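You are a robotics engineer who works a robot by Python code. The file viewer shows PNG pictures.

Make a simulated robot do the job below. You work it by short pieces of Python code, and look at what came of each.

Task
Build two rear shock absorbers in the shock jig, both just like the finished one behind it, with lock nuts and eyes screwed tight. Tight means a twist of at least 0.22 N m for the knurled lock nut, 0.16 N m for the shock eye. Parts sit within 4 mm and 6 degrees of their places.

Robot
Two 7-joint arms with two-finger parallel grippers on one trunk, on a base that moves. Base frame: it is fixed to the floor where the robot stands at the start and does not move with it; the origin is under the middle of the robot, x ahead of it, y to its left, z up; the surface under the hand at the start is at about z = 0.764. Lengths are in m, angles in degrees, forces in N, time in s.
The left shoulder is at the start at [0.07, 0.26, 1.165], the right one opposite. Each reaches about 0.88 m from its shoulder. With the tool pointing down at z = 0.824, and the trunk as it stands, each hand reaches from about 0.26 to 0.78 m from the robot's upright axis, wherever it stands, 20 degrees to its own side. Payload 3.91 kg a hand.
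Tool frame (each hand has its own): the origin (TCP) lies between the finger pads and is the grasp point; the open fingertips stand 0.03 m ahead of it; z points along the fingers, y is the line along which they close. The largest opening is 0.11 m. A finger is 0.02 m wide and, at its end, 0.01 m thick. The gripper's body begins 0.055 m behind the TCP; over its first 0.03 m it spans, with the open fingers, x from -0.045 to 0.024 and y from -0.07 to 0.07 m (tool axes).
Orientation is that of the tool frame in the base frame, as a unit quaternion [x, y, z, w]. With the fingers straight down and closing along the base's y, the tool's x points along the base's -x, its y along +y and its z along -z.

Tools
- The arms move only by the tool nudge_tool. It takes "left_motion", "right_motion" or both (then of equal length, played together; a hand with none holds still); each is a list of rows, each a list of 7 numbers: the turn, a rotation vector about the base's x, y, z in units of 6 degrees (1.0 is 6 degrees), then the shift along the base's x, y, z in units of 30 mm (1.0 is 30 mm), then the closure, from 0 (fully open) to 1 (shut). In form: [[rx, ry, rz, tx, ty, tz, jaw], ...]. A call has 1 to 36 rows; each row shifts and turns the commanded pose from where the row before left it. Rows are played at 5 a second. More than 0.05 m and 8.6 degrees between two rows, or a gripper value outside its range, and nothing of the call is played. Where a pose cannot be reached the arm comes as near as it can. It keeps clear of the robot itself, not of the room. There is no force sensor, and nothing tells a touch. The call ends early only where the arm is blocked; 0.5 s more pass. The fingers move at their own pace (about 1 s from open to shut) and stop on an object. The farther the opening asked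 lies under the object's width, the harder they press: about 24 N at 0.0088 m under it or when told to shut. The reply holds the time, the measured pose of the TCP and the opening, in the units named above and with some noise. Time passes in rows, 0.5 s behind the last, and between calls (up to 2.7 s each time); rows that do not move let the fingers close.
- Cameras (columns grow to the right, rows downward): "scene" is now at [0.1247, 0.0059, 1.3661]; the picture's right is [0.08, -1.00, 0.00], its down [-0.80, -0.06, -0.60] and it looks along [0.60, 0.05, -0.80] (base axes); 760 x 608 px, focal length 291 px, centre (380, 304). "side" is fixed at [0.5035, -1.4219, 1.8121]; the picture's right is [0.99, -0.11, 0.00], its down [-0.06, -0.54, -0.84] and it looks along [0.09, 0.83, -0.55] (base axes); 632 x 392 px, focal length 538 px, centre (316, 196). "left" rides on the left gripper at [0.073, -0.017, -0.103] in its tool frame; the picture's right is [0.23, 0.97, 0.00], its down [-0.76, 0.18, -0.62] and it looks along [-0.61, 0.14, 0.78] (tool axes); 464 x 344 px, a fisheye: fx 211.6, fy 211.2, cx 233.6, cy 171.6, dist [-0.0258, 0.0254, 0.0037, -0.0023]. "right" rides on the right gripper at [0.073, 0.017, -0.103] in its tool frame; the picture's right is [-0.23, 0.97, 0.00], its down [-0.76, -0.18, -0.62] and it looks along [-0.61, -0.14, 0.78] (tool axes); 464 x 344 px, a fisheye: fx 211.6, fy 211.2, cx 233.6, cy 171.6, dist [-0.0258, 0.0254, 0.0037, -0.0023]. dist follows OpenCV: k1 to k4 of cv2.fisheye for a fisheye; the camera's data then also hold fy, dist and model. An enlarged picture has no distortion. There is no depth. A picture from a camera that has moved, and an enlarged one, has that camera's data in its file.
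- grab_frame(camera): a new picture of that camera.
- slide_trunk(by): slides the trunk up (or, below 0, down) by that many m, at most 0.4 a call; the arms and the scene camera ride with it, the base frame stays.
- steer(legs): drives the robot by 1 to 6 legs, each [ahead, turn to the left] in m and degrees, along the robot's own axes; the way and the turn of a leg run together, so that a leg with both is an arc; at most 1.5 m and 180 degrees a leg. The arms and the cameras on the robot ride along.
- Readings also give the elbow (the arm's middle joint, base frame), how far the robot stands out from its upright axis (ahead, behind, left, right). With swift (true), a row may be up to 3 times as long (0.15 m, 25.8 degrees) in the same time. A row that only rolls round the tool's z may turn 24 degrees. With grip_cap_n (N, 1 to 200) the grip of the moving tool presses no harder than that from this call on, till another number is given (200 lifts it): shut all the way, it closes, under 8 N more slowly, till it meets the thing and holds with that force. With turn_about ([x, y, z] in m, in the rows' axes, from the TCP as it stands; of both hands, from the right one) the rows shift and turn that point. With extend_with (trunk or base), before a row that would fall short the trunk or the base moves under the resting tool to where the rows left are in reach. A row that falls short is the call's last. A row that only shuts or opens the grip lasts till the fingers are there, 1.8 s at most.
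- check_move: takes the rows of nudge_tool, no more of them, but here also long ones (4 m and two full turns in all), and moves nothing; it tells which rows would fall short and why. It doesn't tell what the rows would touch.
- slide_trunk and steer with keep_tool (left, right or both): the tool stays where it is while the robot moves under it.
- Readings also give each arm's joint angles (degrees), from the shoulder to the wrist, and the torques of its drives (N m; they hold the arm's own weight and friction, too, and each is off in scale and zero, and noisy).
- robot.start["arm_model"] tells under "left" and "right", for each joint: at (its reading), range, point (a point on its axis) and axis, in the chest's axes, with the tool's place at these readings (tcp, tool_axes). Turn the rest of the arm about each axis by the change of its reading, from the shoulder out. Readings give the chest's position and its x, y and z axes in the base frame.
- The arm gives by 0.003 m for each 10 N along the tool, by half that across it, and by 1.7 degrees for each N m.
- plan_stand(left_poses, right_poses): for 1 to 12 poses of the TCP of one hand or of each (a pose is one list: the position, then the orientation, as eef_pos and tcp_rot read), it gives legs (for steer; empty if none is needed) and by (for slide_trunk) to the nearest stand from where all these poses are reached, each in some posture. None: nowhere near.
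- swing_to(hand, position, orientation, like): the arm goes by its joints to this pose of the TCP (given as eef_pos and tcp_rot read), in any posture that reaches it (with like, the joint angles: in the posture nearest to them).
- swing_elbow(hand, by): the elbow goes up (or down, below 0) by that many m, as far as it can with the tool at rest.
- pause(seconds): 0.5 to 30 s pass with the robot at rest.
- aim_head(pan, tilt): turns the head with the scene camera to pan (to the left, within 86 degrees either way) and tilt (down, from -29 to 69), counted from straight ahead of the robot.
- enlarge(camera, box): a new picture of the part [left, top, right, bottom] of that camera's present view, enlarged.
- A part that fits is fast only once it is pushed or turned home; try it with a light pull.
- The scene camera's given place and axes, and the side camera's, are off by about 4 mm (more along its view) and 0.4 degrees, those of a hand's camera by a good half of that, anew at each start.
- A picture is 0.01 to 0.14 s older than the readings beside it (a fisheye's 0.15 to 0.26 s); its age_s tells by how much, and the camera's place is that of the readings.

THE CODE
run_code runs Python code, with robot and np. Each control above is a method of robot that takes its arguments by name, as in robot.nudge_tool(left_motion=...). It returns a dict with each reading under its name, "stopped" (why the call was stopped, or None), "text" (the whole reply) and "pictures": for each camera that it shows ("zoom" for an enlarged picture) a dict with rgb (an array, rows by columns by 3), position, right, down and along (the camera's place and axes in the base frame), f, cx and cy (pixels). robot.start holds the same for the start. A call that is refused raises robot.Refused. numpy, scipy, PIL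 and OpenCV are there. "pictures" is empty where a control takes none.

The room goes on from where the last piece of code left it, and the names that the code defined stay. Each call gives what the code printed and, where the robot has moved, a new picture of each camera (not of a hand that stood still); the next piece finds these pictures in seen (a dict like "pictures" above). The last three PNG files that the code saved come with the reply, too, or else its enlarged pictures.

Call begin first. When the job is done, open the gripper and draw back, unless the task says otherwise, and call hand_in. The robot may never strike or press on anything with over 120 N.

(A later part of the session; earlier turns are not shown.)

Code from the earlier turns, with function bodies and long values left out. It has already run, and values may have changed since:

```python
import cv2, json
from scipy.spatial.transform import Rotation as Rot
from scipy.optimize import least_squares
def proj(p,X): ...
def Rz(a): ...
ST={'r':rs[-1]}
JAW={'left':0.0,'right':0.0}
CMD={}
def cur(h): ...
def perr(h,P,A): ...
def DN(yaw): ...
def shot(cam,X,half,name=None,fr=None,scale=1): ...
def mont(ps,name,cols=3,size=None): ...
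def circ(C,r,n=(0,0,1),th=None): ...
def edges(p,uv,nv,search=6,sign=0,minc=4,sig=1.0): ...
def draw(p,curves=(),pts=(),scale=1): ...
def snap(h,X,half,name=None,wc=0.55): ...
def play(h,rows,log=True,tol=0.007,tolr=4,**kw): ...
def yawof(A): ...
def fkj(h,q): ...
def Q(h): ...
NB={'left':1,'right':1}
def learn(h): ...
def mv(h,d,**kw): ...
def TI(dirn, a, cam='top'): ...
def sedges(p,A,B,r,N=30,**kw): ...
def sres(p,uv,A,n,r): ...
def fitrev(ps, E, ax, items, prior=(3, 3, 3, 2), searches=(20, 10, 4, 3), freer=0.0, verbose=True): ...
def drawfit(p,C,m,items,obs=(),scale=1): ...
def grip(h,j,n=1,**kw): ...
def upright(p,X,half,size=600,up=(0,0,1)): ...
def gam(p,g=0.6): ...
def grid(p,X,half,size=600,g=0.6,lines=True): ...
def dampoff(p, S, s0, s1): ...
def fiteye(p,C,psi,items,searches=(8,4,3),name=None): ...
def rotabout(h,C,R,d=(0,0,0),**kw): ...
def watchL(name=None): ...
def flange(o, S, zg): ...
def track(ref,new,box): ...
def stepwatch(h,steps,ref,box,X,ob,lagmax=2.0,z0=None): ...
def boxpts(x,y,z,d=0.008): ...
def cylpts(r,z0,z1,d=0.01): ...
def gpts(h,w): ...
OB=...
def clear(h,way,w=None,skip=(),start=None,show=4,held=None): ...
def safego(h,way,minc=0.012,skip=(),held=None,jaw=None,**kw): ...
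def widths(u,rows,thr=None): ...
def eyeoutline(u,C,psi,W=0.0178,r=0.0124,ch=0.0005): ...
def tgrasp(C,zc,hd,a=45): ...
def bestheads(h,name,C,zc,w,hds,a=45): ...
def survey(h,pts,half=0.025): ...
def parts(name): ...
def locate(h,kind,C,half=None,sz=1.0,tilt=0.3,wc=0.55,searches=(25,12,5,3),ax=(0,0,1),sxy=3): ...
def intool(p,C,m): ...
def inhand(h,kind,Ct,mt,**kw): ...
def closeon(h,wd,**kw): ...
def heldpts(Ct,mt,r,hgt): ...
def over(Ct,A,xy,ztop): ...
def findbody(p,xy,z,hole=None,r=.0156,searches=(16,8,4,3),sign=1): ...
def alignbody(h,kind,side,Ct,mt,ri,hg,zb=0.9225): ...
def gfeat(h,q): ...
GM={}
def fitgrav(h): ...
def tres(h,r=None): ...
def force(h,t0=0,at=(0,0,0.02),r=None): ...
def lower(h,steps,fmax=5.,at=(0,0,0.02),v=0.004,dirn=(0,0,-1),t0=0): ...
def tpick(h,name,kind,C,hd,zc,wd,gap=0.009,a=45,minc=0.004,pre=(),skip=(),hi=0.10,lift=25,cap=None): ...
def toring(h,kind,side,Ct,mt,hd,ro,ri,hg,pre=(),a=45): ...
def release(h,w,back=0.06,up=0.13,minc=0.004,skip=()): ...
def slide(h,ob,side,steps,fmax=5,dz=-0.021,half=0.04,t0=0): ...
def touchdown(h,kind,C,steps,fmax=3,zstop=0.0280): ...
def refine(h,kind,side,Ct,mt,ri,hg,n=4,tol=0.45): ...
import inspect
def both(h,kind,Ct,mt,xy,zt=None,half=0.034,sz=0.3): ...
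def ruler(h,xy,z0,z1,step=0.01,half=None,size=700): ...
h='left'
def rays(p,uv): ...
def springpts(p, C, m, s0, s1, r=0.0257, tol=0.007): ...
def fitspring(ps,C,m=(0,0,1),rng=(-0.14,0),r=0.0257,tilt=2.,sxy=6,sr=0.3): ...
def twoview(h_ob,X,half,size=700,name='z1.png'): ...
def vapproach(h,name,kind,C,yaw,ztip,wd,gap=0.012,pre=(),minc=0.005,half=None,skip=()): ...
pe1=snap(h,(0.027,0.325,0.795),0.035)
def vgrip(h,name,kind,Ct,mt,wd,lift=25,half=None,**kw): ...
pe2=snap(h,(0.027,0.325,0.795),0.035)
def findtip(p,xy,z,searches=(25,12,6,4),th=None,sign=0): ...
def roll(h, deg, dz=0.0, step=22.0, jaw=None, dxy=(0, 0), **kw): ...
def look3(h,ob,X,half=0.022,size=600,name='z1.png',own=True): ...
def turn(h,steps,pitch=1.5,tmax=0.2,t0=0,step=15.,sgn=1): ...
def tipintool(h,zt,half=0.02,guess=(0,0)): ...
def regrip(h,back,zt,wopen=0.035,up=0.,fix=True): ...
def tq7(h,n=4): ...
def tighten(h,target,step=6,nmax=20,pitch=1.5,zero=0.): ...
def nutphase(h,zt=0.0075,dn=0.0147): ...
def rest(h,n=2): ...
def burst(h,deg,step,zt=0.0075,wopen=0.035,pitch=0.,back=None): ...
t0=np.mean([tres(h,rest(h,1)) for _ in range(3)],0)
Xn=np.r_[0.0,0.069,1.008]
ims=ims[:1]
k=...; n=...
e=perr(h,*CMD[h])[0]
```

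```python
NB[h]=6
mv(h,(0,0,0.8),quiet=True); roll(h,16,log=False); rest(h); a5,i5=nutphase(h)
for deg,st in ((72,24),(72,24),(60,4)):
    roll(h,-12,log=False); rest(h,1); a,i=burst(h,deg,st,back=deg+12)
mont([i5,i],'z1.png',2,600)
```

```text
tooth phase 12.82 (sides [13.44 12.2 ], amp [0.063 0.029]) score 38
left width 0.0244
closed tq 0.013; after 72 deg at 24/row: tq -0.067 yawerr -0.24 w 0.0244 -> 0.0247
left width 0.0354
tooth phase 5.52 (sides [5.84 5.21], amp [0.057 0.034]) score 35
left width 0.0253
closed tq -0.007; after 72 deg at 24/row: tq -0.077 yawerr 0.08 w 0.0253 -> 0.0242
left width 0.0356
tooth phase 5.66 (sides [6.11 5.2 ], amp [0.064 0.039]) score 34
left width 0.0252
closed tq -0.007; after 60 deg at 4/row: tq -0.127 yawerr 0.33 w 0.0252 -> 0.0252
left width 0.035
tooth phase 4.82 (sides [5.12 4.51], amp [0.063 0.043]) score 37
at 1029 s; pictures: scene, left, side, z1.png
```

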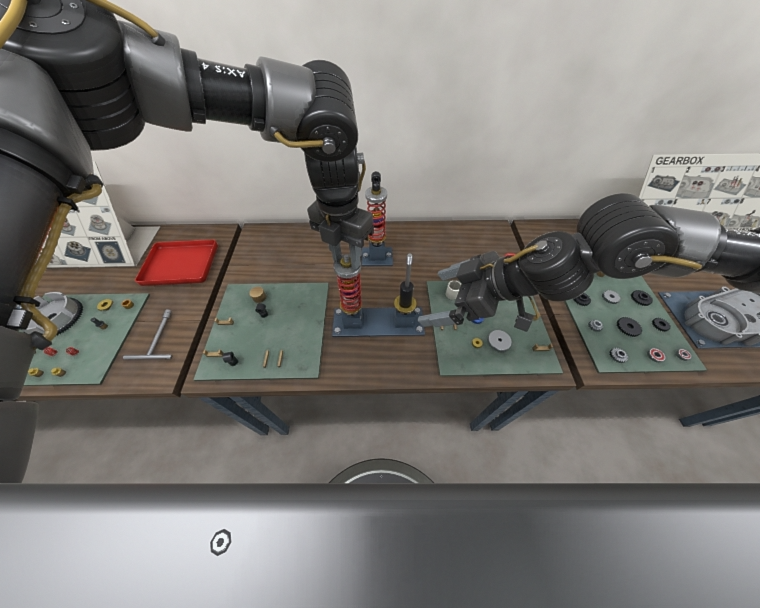

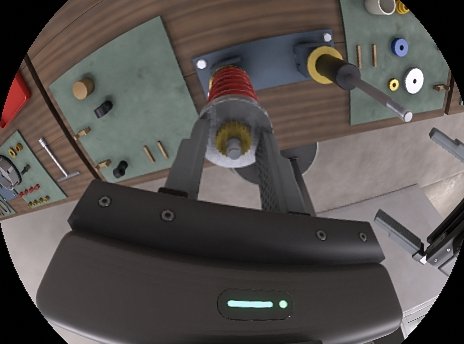

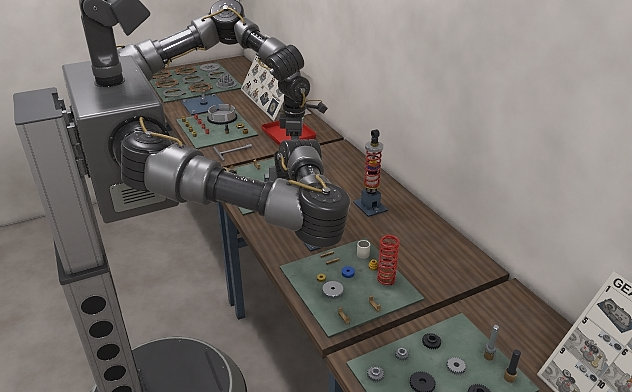

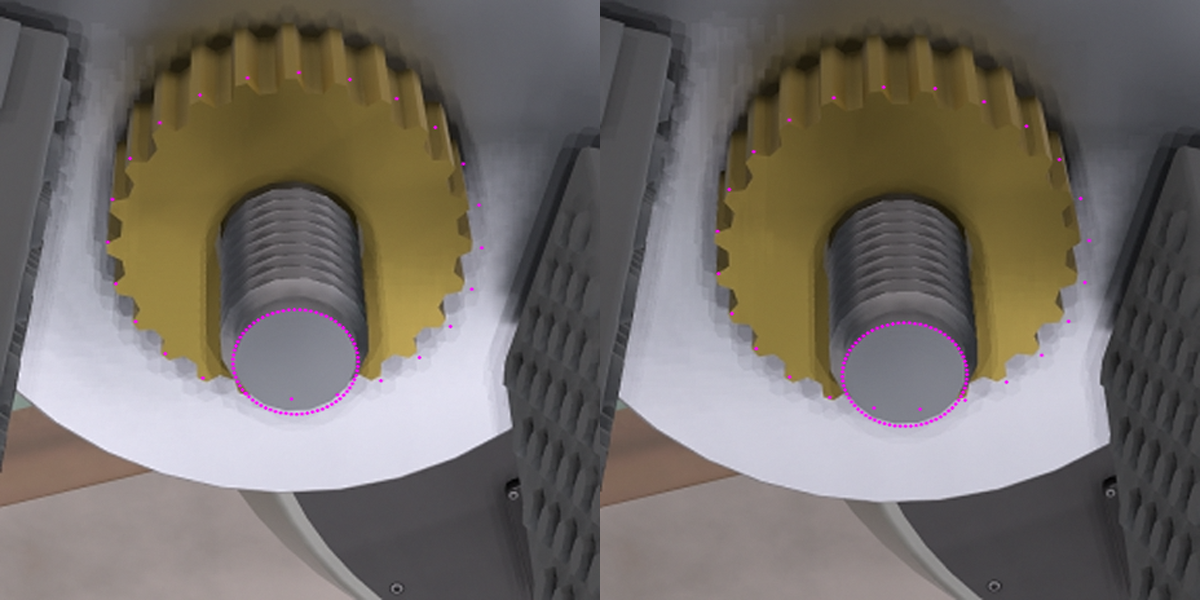

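```python
mv(h,(0,0,11),quiet=True,v=0.006); rest(h,1)
c,im,sc=tipintool(h,0.0185); mv(h,CMD[h][1]@np.r_[c[:2],0]*1000,quiet=True)
grip(h,1-0.014/0.11); t0=np.mean([tres(h,rest(h,1)) for _ in range(3)],0); t0[6]=0; zfree=CMD[h][0][2]
ims=[snap(h,CMD[h][0]-[0,0,0.028],0.022)]
for k in range(16):
    mv(h,(0,0,-1.5 if k>3 else -1),quiet=True,tol=0.03,log=False,settle=1); F=force(h,t0); print(round((zfree-CMD[h][0][2])*1000,1),F.round(1),perr(h,*CMD[h])[0].round(1),ST['r'][h+'_grip_width'])
    if F[2]>24 or np.linalg.norm(F[:2])>6: break
ims+=[snap(h,cur(h)[0]-[0,0,0.028],0.022),grid(snap('right',Xn,0.03),Xn,0.022,600)]
mont(ims,'z1.png',3,600)
```

```text
tip in tool [-0.22  0.15 18.5 ] score 45
left width 0.0141
1.0 [-0.1  0.1  0.9] [ 2.1 -0.2  0.8] 0.0141
2.0 [ 0.1 -0.   0.5] [1.1 0.3 0.9] 0.0141
3.0 [-0.3  0.4  0.8] [-1.3  0.2  0.9] 0.0141
4.0 [0.  0.  1.1] [-1.   0.1  1.7] 0.0141
5.5 [-0.3  0.2  2.3] [-0.7  0.7  0.8] 0.0141
7.0 [-0.4  0.5  5.8] [-0.8  0.6  2.2] 0.0141
8.5 [-0.4  0.5  7.2] [-0.9  0.5  3.7] 0.0142
10.0 [-0.3  0.7  9.3] [-0.9  0.5  5.2] 0.0142
11.5 [-0.4  1.2 14.1] [-0.9  0.3  6.6] 0.0142
13.0 [-0.5  1.5 17.1] [-0.9  0.3  8.1] 0.0142
14.5 [-0.4  1.8 20.3] [-0.8 -0.6 10.8] 0.0142
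16.0 [-0.6  1.9 22.9] [-0.8 -0.6 12.3] 0.0145
17.5 [-0.5  2.3 27.2] [-1.  -0.7 13.7] 0.0145
at 1039 s; pictures: scene, left, side, z1.png
```

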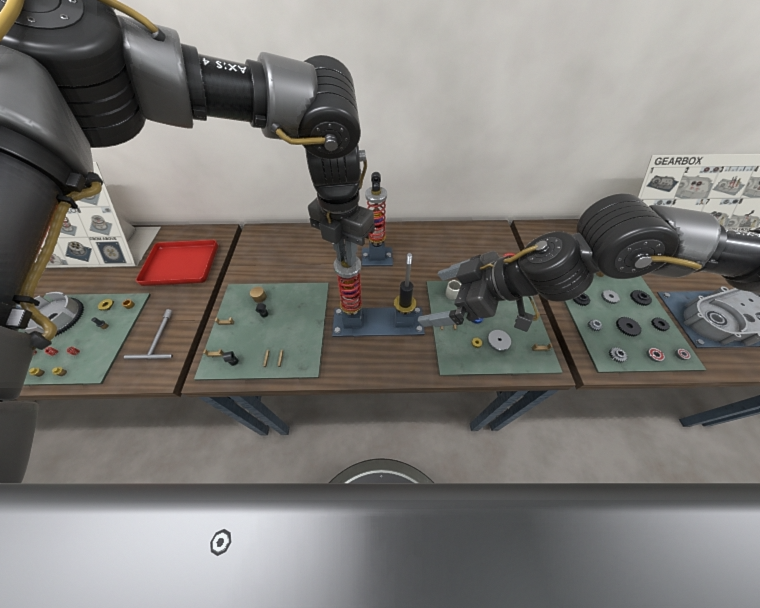

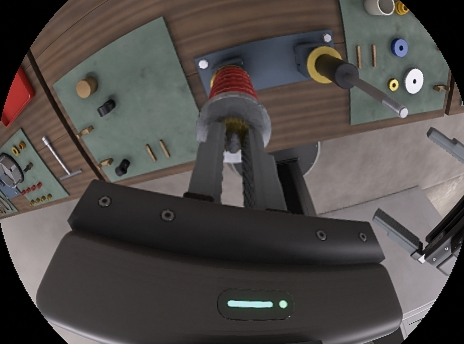

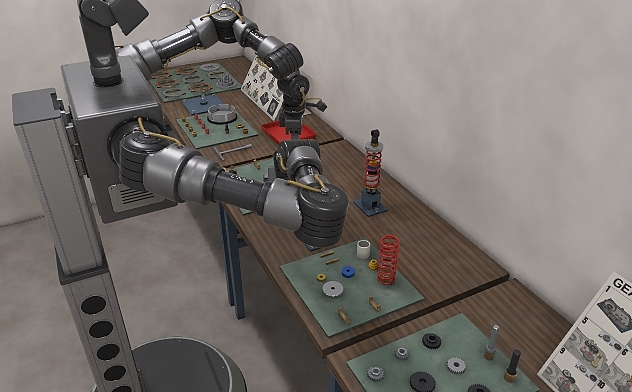

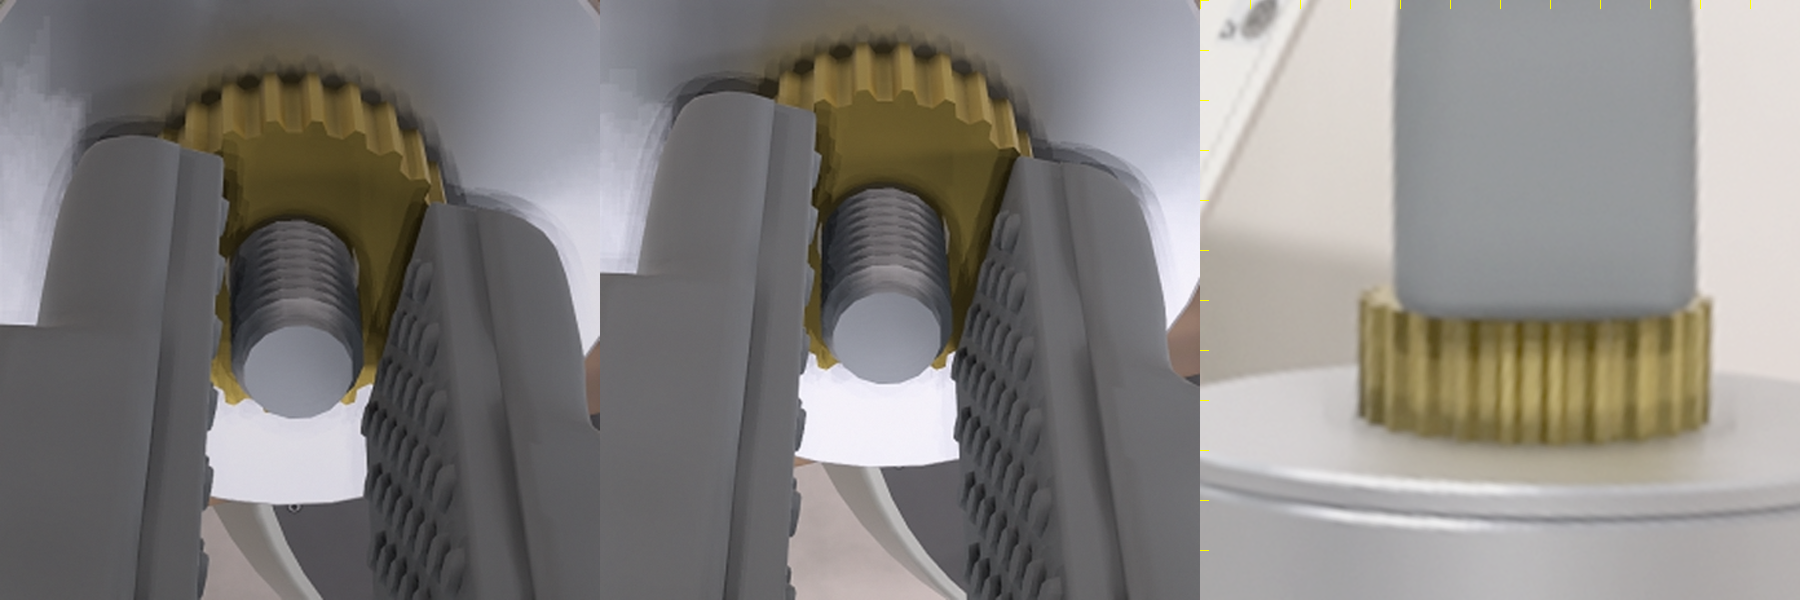

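```python
z0=tq7(h,1) if False else 0
L=[]; ims=[]
for k in range(10):
    roll(h,-2,log=False,tol=0.03); r=ST['r']; F=force(h,t0); L.append((yawof(CMD[h][1]),tres(h)[6],perr(h,*CMD[h])[1][2],*F))
    if k in (0,4,9): ims.append(snap(h,cur(h)[0]-[0,0,0.028],0.022))
    if abs(tres(h)[6])>0.36: break
print(np.array(L).round(2)); mont(ims,'z1.png',3,600)
```

```text
[[-31.03  -0.04   0.5   -0.54   2.73  26.66]
 [-33.03  -0.09   0.78  -0.2    1.35  26.54]
 [-35.03  -0.02   0.59  -0.77   0.72  26.5 ]
 [-37.03  -0.1    0.16  -2.19   2.11  25.69]
 [-39.03  -0.11   0.53  -2.09   2.54  26.22]
 [-41.03  -0.07   0.33  -2.65   3.04  25.52]
 [-43.03  -0.11   0.71  -1.44   3.31  25.8 ]
 [-45.03  -0.14   0.49  -3.31   4.19  26.75]
 [-47.03  -0.13   0.37  -4.5    2.84  25.96]
 [-49.03  -0.17   0.59  -4.85   2.92  26.73]]
at 1044 s; pictures: scene, left, side, z1.png
```

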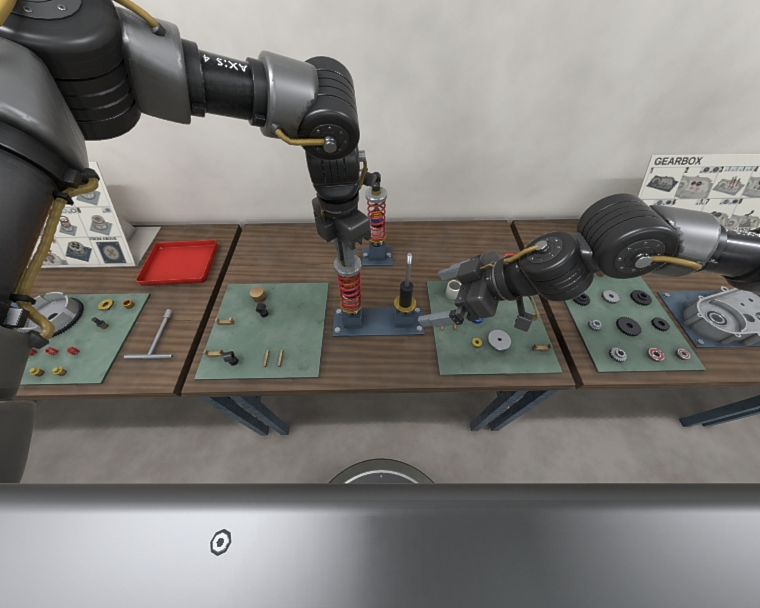

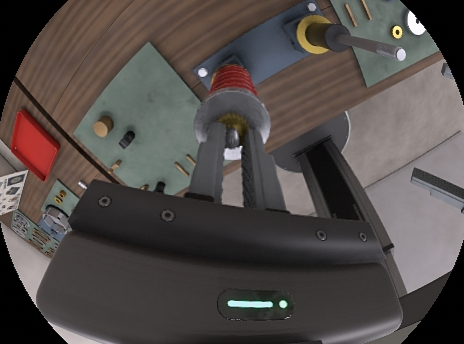

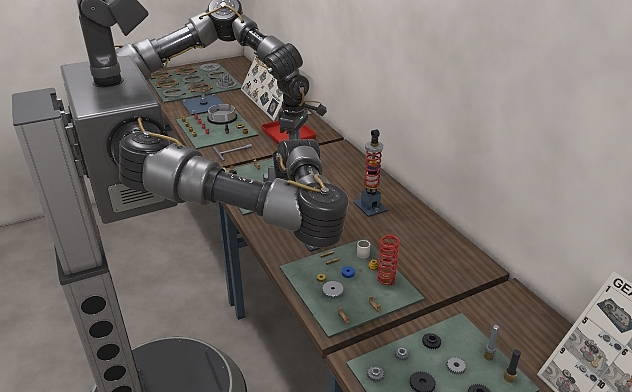

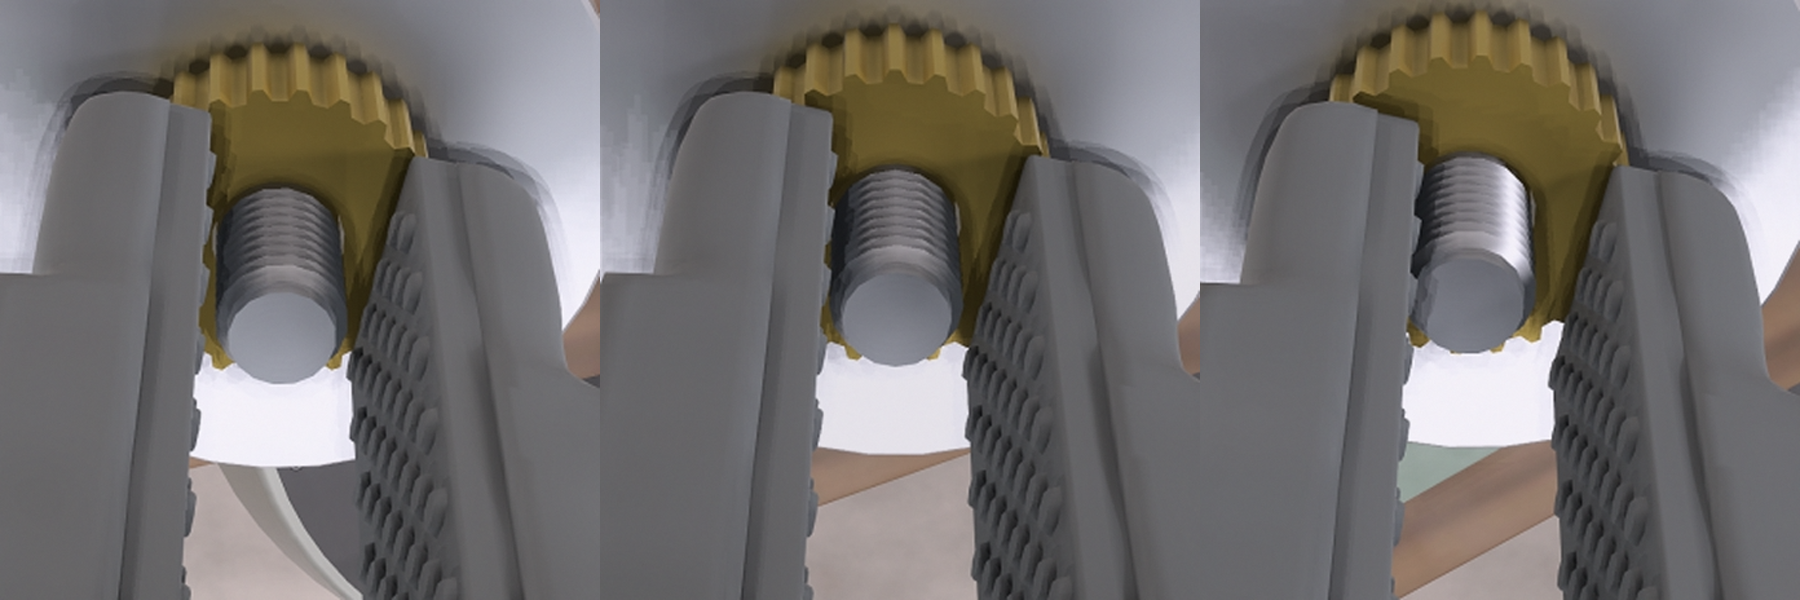

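```python
mv(h,(0,0,(zfree-CMD[h][0][2])*1000),quiet=True,tol=0.03,log=False,v=0.003); print(force(h,t0).round(1))
grip(h,1-0.036/0.11); roll(h,20,log=False); rest(h)
c,im,sc=tipintool(h,0.0185)
mv(h,(0,0,-10.5),quiet=True,v=0.004); rest(h,1); a,i=nutphase(h)
Xm=np.r_[0.0016,0.07,0.93]
mont([im,i,grid(shot('scene',Xm,0.13),Xm,0.12,600)],'z1.png',3,600)
```

```text
[0.2 0.2 0. ]
left width 0.0361
tip in tool [ 0.64  0.06 18.5 ] score 47
tooth phase 4.58 (sides [5.26 3.89], amp [0.065 0.027]) score 34
at 1049 s; pictures: scene, left, side, z1.png
```

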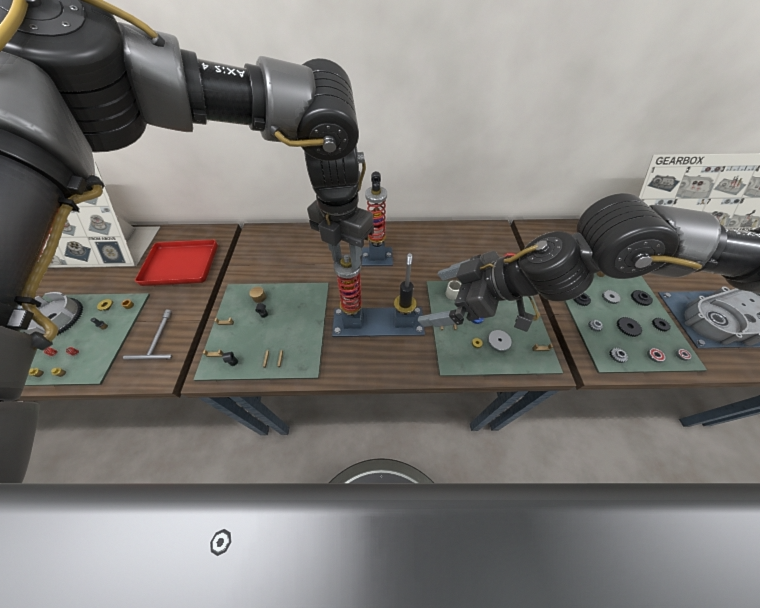

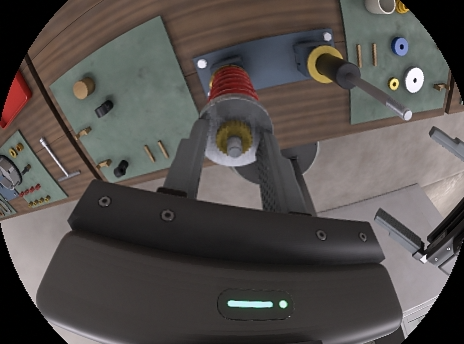

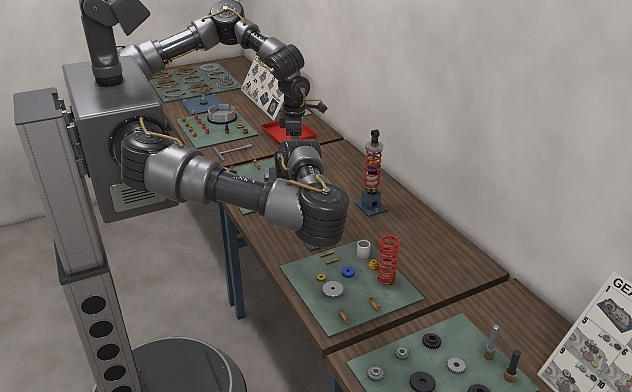

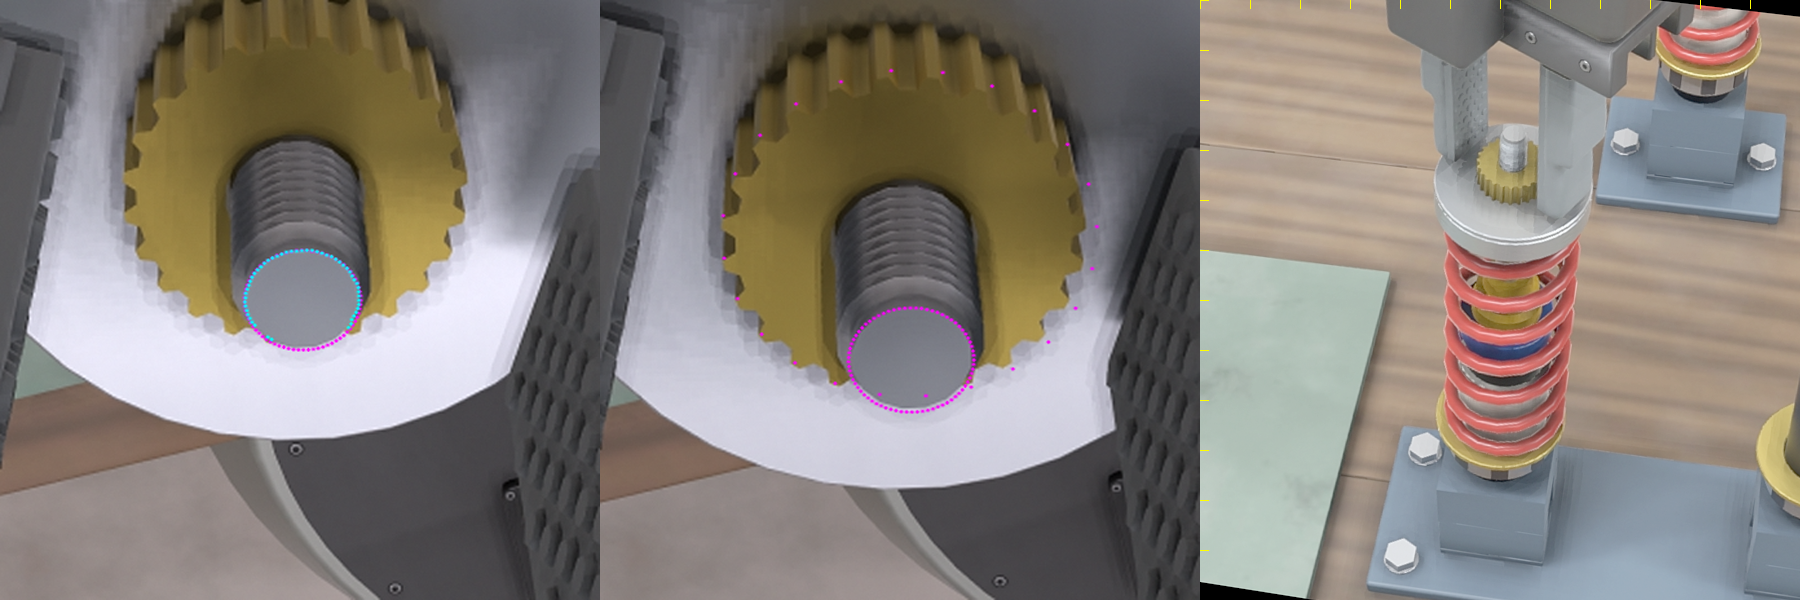

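```python
grip(h,1.0,2); t0=tres(h); mv(h,(0.3,2.5,0),quiet=True,v=0.001); print(force(h,t0).round(1)); grip(h,1-0.035/0.11); rest(h,1); a,i=nutphase(h)
for deg,st,pre in ((168,24,75),(168,24,82),(96,24,0)):
    roll(h,pre,log=False); rest(h,1); a,i=burst(h,deg,st,back=deg-pre)
mont([i],'z1.png',2,600); print(CMD[h][0]*1000)
```

```text
left width 0.0247
[-0.3 -1.  -0.2]
left width 0.0348
tooth phase 4.56 (sides [5.02 4.11], amp [0.074 0.047]) score 36
left width 0.0248
closed tq 0.043; after 168 deg at 24/row: tq -0.177 yawerr 0.48 w 0.0248 -> 0.0247
left width 0.0348
tooth phase 4.15 (sides [4.61 3.69], amp [0.076 0.055]) score 35
left width 0.0249
closed tq 0.003; after 168 deg at 24/row: tq -0.077 yawerr -0.02 w 0.0249 -> 0.0246
left width 0.0355
tooth phase 3.94 (sides [4.34 3.53], amp [0.077 0.051]) score 34
left width 0.0245
closed tq -0.037; after 96 deg at 24/row: tq -0.137 yawerr 0.38 w 0.0245 -> 0.0248
left width 0.0349
tooth phase 3.68 (sides [4.1  3.25], amp [0.076 0.05 ]) score 33
[   0.879    69.9148 1032.6   ]
at 1072 s; pictures: scene, side, z1.png
```

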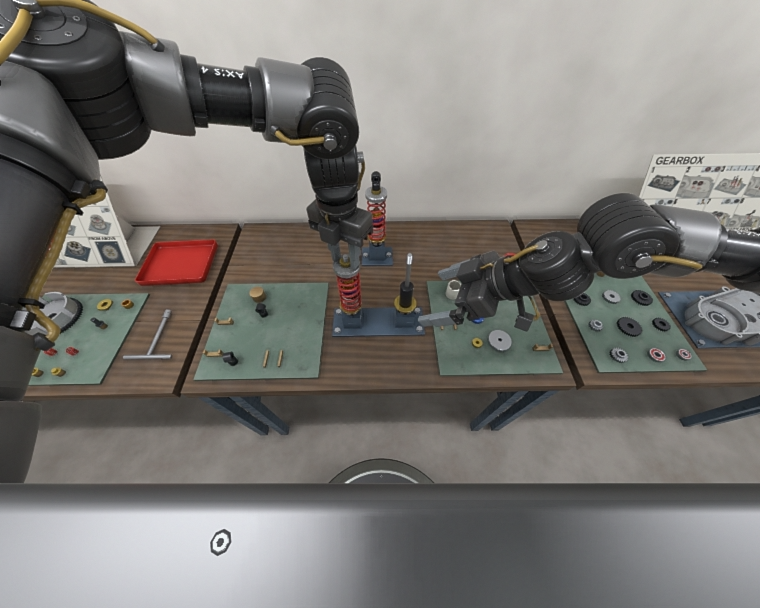

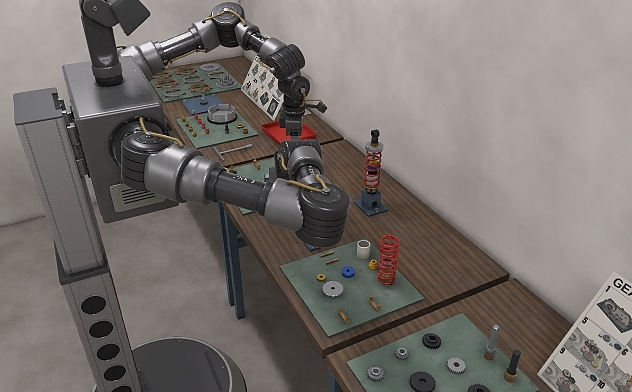

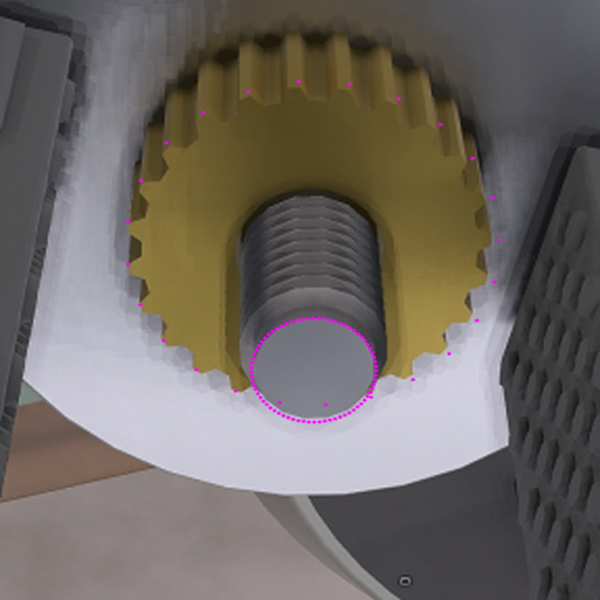

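```python
OB['nutL']=(0.0016,0.070,0.013,1.009); OB['rodL']=(0.0016,0.070,0.005,1.025)
grip(h,1-0.045/0.11); P0=CMD[h][0]
safego(h,[((P0[0],P0[1],1.085),None)],minc=0.0005,v=0.015,skip=('capL','sprL'))
def calib7(h,xy,hd,Fmax=13):
    out=[]
    for sg in (1,-1):
        A=TI(hd,45)@Rz(sg*14); pts=np.array([[x,s*y,0.03] for x in(-.009,.009) for s in (1,-1) for y in (0.055,0.063)]); k=np.argmin(pts@A[2]); c=pts[k]
        P=np.r_[xy,0.768-(A@c)[2]]
        safego(h,[(P+[0,0,0.04],A),(P+[0,0,0.004],A)],jaw=0.0,skip=('table',),v=0.02,quiet=True)
        rs=[rest(h,1) for _ in range(4)]; t0=np.mean([tres(h,r) for r in rs],0); dz=0
        for k in range(14):
            mv(h,(0,0,-1.5),quiet=True,tol=0.02,log=False,settle=1); dz+=1.5; F=force(h,t0,at=c)
            if F[2]>Fmax: break
        rs=[rest(h,1) if False else play(h,[[0]*6+[JAW[h]]],log=False,tol=0.02) for _ in range(5)]; d=-(np.mean([tres(h,r) for r in rs],0)-t0)
        q=np.array(rs[-1][h+'_joint angles']); p,a,J,ps=fkj(h,q); Jv=np.cross(J[3:].T,p+a@c-ps); S=GM[h][1]
        F=np.linalg.lstsq(Jv[:6]/S[:6,None],d[:6]/S[:6],rcond=None)[0]; print('dz',dz,'F',F.round(2),'\n read',d.round(3),'\n pred',(Jv@F).round(3)); out.append((Jv,d))
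        mv(h,(0,0,dz+25),quiet=True,tol=0.02,log=False,v=0.006)
    return out
safego(h,[((-0.02,0.17,1.06),DN(-20)),((-0.05,0.215,0.9),TI(0,45))],jaw=0.0)
CAL=calib7(h,(-0.04,0.215),0)
```

```text
left width 0.0451
clear: finger-nutL 9, finger-rodL 17, finger-bumpL 57
left cmd [   0.9   69.9 1085. ] read-cmd [0.8 0.6 1.9] fk-cmd [ 1.2 -0.1  0.4] deg [0.2  0.16 0.12] w 0.0451 q [112.8, 6.6, -112.9, 87.5, -71.1, 23.6, -37.8]
clear: finger-capL 24, finger-rodL 26, finger-sprL 27
left cmd [-50. 215. 900.] read-cmd [ 1.4 -0.  -0.4] fk-cmd [ 1.5 -0.3  0.5] deg [ 0.07  0.15 -0.03] w 0.1095 q [87.3, 25.7, -126.9, 124.6, -66.2, -67.3, 10.1]
clear: finger-eye1 41, finger-sockL 46, body-barB3 49
dz 12.0 F [ 0.68  2.66 13.44] 
 read [ 5.488  1.48   3.975  0.216  1.775 -1.242  0.357] 
 pred [ 6.286  1.182  3.813  0.185  1.644 -1.169  0.54 ]
clear: finger-barA5 32, finger-barB5 37, finger-barA4 38
dz 12.0 F [ 1.22 -0.68 14.71] 
 read [ 6.145  0.192  5.231  0.783  0.976 -1.351 -0.454] 
 pred [ 7.08  -0.315  4.235  0.812  0.85  -1.303 -0.661]
at 1101 s; pictures: scene, left, side
```

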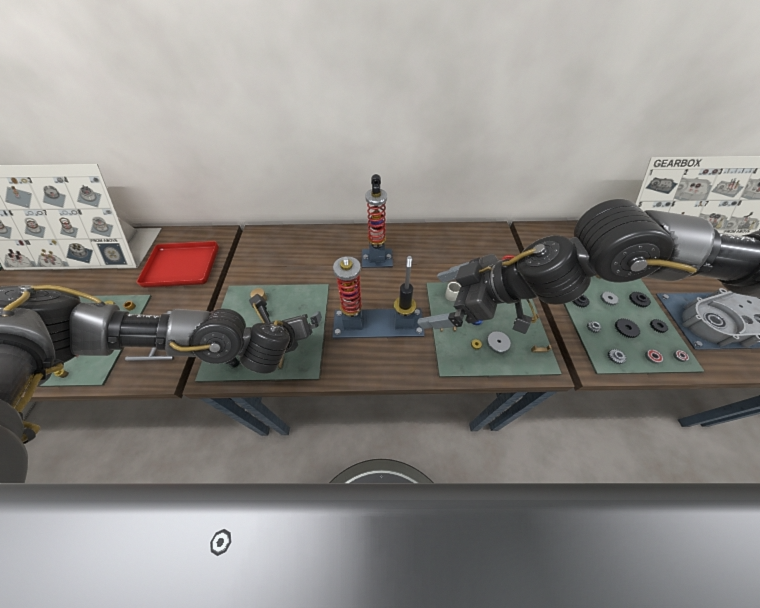

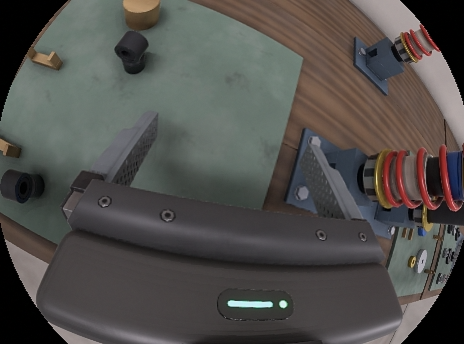

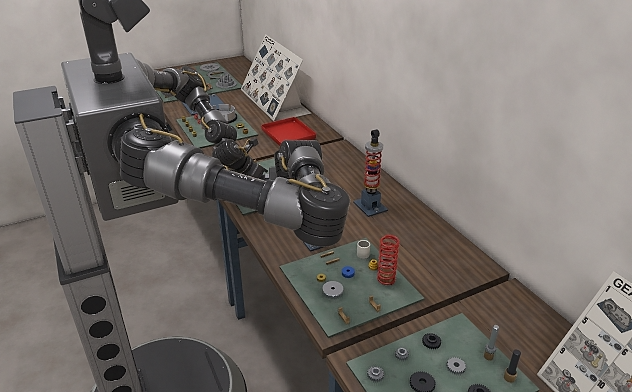

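```python
E1=np.array([0.027,0.325,0.795])
safego(h,[((-0.05,0.22,0.88),TI(0,45)),((-0.045,0.315,0.865),TI(5,60,'top'))],jaw=0.4)
rest(h,1); pe3=snap(h,E1,0.04); 
E2=np.array([-0.116,0.371,0.795])
mont([grid(pe3,E1,0.035,700),pe1,pe2],'z1.png',3,600)
```

```text
clear: finger-table 28, body-eye2 41, finger-sockL 43
left cmd [-45. 315. 865.] read-cmd [-0.   1.1 -0.3] fk-cmd [-0.2  1.4  1.4] deg [-0.11 -0.06 -0.18] w 0.0656 q [63.7, 43.3, -141.6, 115.5, 82.9, -63.3, -125.9]
at 1104 s; pictures: scene, left, side, z1.png
```

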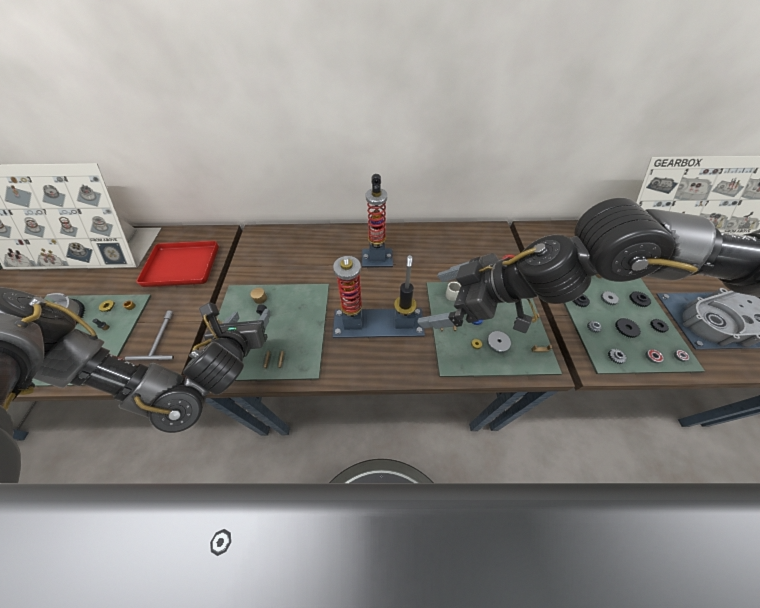

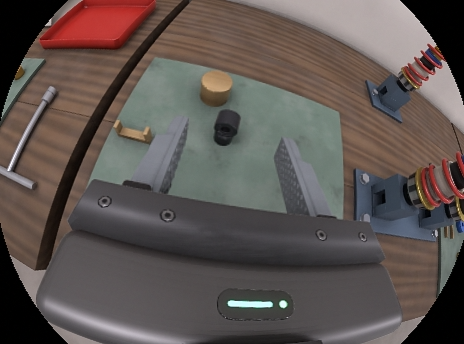

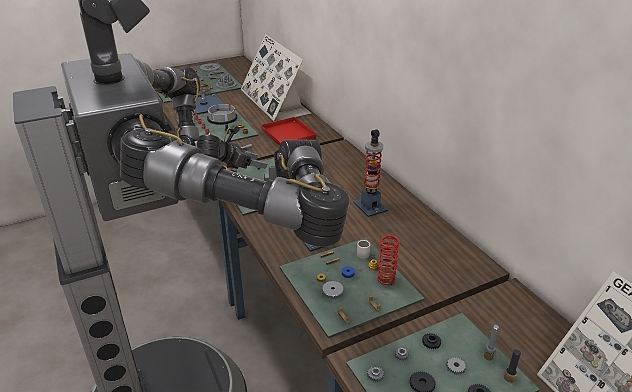

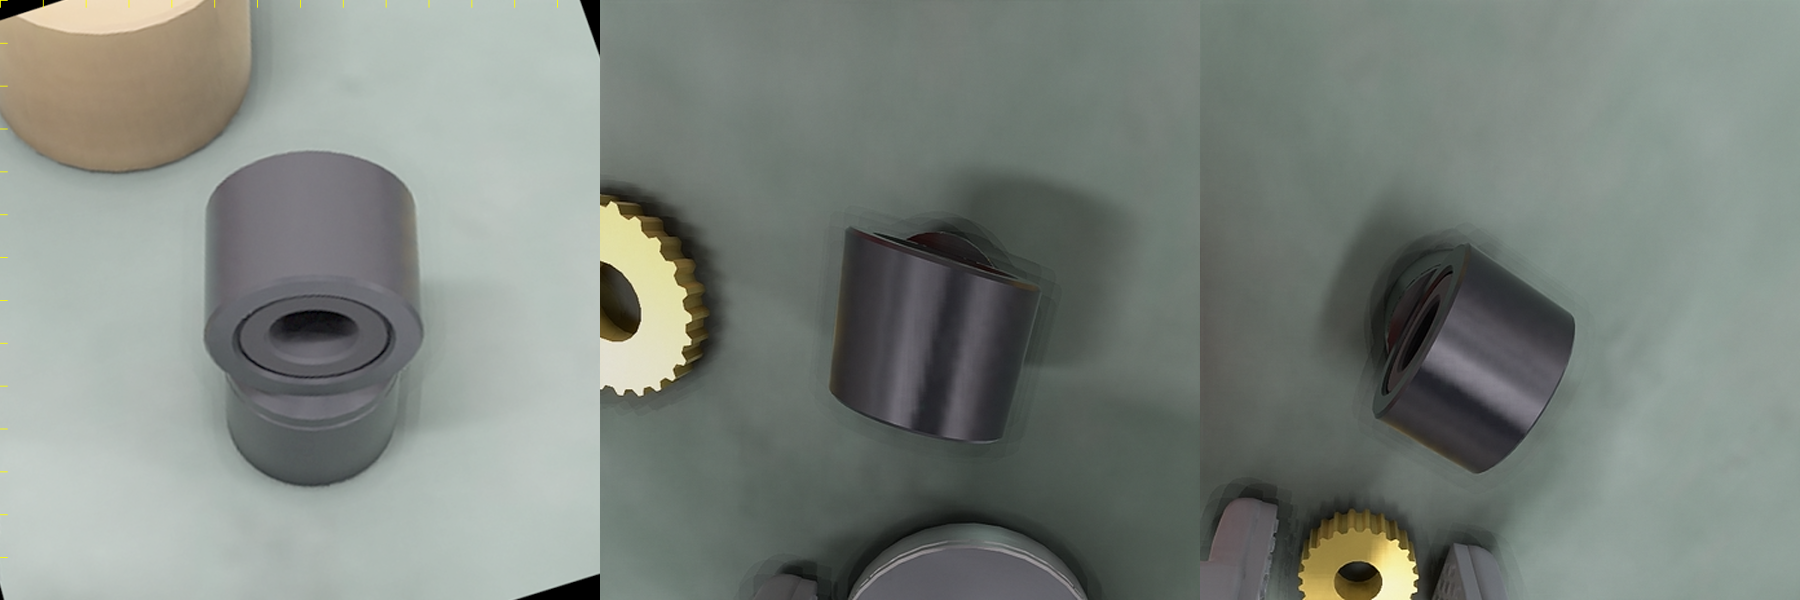

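```python
from scipy.spatial import ConvexHull
EY=dict(R=0.012,W=0.010,hc=0.034,rs=0.0103,hs=0.018,ch=0.0005)
def eyeparts(B,Rm,g):
    # B: centre of the stem's foot, Rm: columns = hole axis, cross, up
    n,u=Rm[:,0],Rm[:,2]; c=B+g['hc']*u; th=np.linspace(0,2*np.pi,96,endpoint=False); ch=g['ch']
    ring=np.concatenate([circ(c+s*w*n,r,n,th) for s in(1,-1) for w,r in((g['W'],g['R']-ch),(g['W']-ch,g['R']))])
    stem=np.concatenate([circ(B+z*u,r,u,th) for z,r in((0,g['rs']-ch),(ch,g['rs']),(g['hs'],g['rs']))])
    return ring,stem
def hulld(p,parts,uv):
    D=[]
    for X in parts:
        Hh=ConvexHull(proj(p,X)); D.append((uv@Hh.equations[:,:2].T+Hh.equations[:,2]).max(1))
    return np.min(D,0)
def outline(p,parts,step=6):
    out=[];N=[]
    for k,X in enumerate(parts):
        q=proj(p,X); V=q[ConvexHull(q).vertices]; V=np.r_[V,V[:1]]; L=np.r_[0,np.cumsum(np.linalg.norm(np.diff(V,axis=0),axis=1))]; s=np.arange(0,L[-1],step)
        f=lambda s:np.c_[np.interp(s%L[-1],L,V[:,0]),np.interp(s%L[-1],L,V[:,1])]; uv=f(s); t=f(s+2)-f(s-2); n=np.c_[t[:,1],-t[:,0]]; n/=np.linalg.norm(n,axis=1)[:,None]
        ok=hulld(p,parts[:k]+parts[k+1:],uv)>4 if len(parts)>1 else np.ones(len(uv),bool); out.append(uv[ok]); N.append(n[ok])
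    return np.concatenate(out),np.concatenate(N)
def fiteye2(ps,B,Rm,g=None,free=(),prior=(4,4,1,10,0.3),poff=0.7,searches=(25,12,6,3),sign=1,use=(0,1)):
    g=dict(g or EY); B=np.array(B,float); n=6+len(free)+(3*len(ps) if len(ps)>1 else 0); x=np.zeros(n)
    sd=np.r_[prior[:3],prior[4],prior[4],prior[3],[2]*len(free),[poff]*(n-6-len(free))]
    def un(x,k=None):
        gg=dict(g); [gg.__setitem__(f,g[f]+x[6+i]/1000) for i,f in enumerate(free)]
        o=x[6+len(free)+3*k:][:3]/1000 if (k is not None and len(ps)>1) else 0
        return B+x[:3]/1000+o,Rot.from_rotvec(np.radians(x[3:6])).as_matrix()@Rm,gg
    pp=lambda x,k:[eyeparts(*un(x,k))[i] for i in use]
    for s in searches:
        E=[edges(p,*outline(p,pp(x,k)),search=s,sign=sign)[0] for k,p in enumerate(ps)]
        def f(x):
            r=np.concatenate([hulld(p,pp(x,k),e) for k,(p,e) in enumerate(zip(ps,E))])/(0.7 if s<7 else 2.5); return np.r_[0.5*np.sign(r)*np.sqrt(np.log1p(r*r)),x/sd]
        R=least_squares(f,x,x_scale=np.minimum(sd,1),diff_step=None); x=R.x
    Bf,Rf,gf=un(x); print('eye foot',(Bf*1000).round(2),'heading %.2f'%np.degrees(np.arctan2(Rf[1,0],Rf[0,0])),'tilt',np.degrees(Rf[:2,2]).round(2),{f:round(gf[f]*1000,2) for f in free},'inl %.2f'%np.mean(abs(R.fun[:-n])<0.55),len(R.fun)-n)
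    ims=[]
    for k,p in enumerate(ps):
        im=draw(p,[],[E[k]]); [cv2.circle(im,(int(round((q[0]-.5)*16)),int(round((q[1]-.5)*16))),10,(255,0,255),-1,cv2.LINE_AA,4) for q in outline(p,pp(x,k),9)[0]]; ims.append(im)
    return Bf,Rf,gf,ims
B1,R1,g1,ims=fiteye2([pe1,pe2,pe3],(0.027,0.3235,0.7675),Rz(5),free=('R','W','hc','rs'),prior=(4,4,0.5,15,0.2),searches=(30,20,12,6,3))
mont(ims,'z1.png',3,600)
```

```text
eye foot [ 27.46 323.45 767.51] heading -0.83 tilt [-0.05  0.07] {'R': np.float64(12.3), 'W': np.float64(9.0), 'hc': np.float64(31.25), 'rs': np.float64(10.87)} inl 0.92 245
at 1104 s; pictures: z1.png
```

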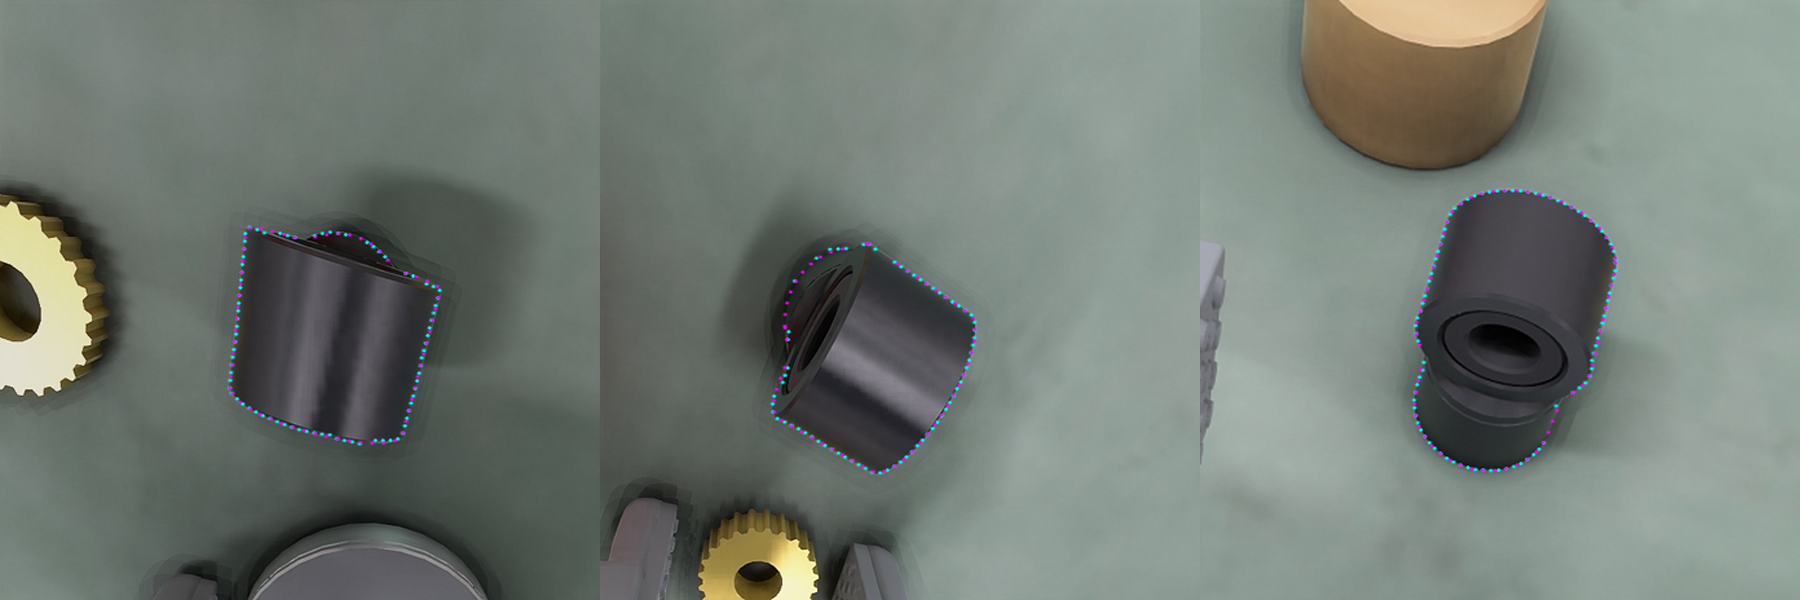

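```python
EY.update(R=0.0123,W=0.009,hc=0.0313,rs=0.0109)
OB['eye1']=(B1[0],B1[1],0.0155,0.812)
safego(h,[((-0.05,0.23,0.89),TI(0,45))])
A=DN(-91)
safego(h,[((0.0,0.29,0.93),TI(-45,20)),((B1[0],B1[1],0.90),A)],jaw=1-0.03/0.11)
```

```text
clear: body-eye2 41, finger-eye1 53, finger-eye2 58
left cmd [-50. 230. 890.] read-cmd [1.4 1.2 0.5] fk-cmd [ 1.4  1.4 -0.7] deg [ 0.11 -0.22  0.01] w 0.0656 q [33.2, 41.2, -52.8, 123.3, -60.8, -75.6, -57.4]
clear: finger-eye1 61, finger-pegL 70, body-capL 87
left cmd [ 27.5 323.4 900. ] read-cmd [0.3 0.2 0.8] fk-cmd [ 0.4 -0.3  0.9] deg [-0.16  0.03  0.2 ] w 0.0298 q [85.1, 36.4, -104.2, 79.4, -72.4, -0.7, -136.5]
at 1111 s; pictures: scene, left, side
```

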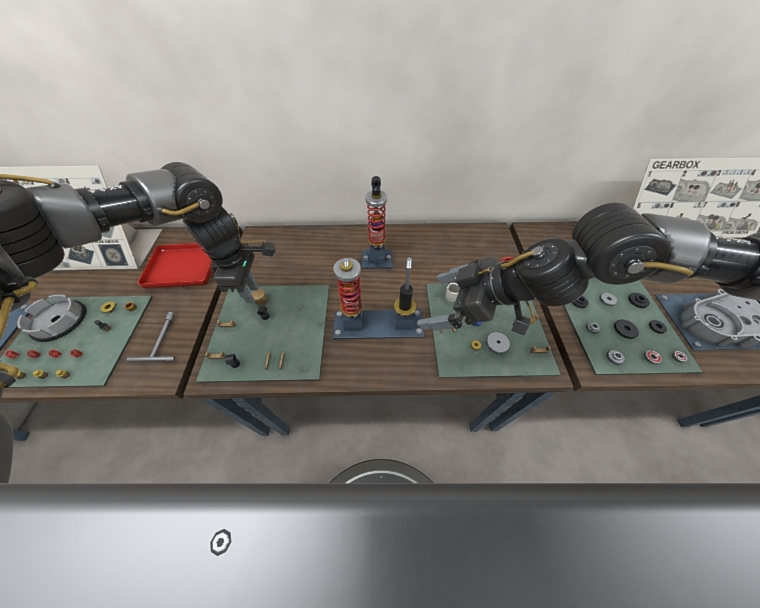

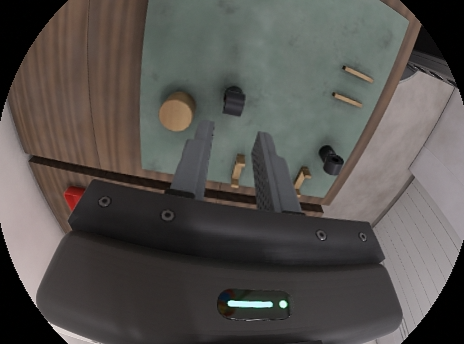

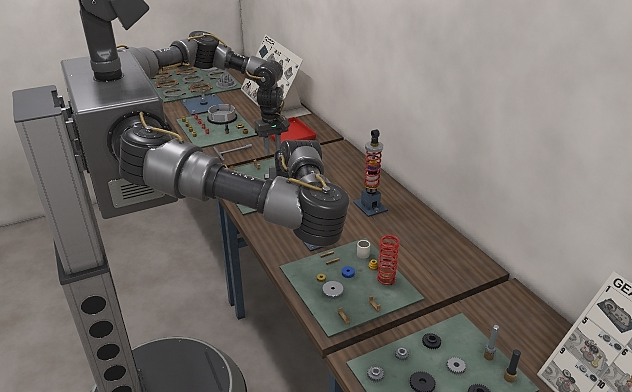

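```python
def loceye(h,B,Rm,prior=(3,3,1.0,4,0.2),searches=(25,12,6,3),half=0.03,use=(0,1)):
    p=snap(h,B+Rm[:,2]*0.028,half); Bf,Rf,_,ims=fiteye2([p],B,Rm,prior=prior,searches=searches,use=use); P,A=p['tool']
    Bt=A.T@(Bf-P); Rt=A.T@Rf; print('   in tool',(Bt*1000).round(2),'twist %.2f'%np.degrees(np.arctan(Rt[0,0]/Rt[1,0]))); return Bf,Rf,Bt,Rt,ims[0]
safego(h,[((B1[0],B1[1],0.849),A)],v=0.015,minc=0.005)
Bf,Rf,Bt,Rt,i0=loceye(h,B1,R1)
d=A@np.r_[Bt[:2],0]*1000; mv(h,(d[0],d[1],0),quiet=True)
safego(h,[(np.r_[CMD[h][0][:2],0.8215],A)],v=0.008,skip=('eye1',))
Bf,Rf,Bt,Rt,i1=loceye(h,Bf,Rf)
mont([i0,i1],'z1.png',2,700)
```

```text
clear: finger-eye1 7, finger-pegL 25, finger-table 51
left cmd [ 27.5 323.4 849. ] read-cmd [0.2 1.6 0.2] fk-cmd [0.4 0.5 0.7] deg [-0.16  0.03  0.2 ] w 0.0298 q [79.9, 34.6, -105.6, 74.2, -67.1, -2.3, -139.5]
eye foot [ 28.56 323.87 767.36] heading -0.74 tilt [0.02 0.11] {} inl 0.95 101
   in tool [ 0.17 -1.03 81.73] twist 0.03
clear: finger-pegL 16, finger-table 23, finger-vL1 65
left cmd [ 28.5 323.4 821.5] read-cmd [-0.3 -1.4  0.6] fk-cmd [ 0.8 -1.1  0.8] deg [-0.16  0.03  0.2 ] w 0.0298 q [77.2, 32.8, -106.5, 70.1, -64.3, -2.3, -141.5]
eye foot [ 27.19 323.44 767.85] heading -0.55 tilt [-0.02  0.15] {} inl 0.93 101
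   in tool [-0.82  1.09 53.94] twist 0.24
at 1115 s; pictures: scene, left, side, z1.png
```

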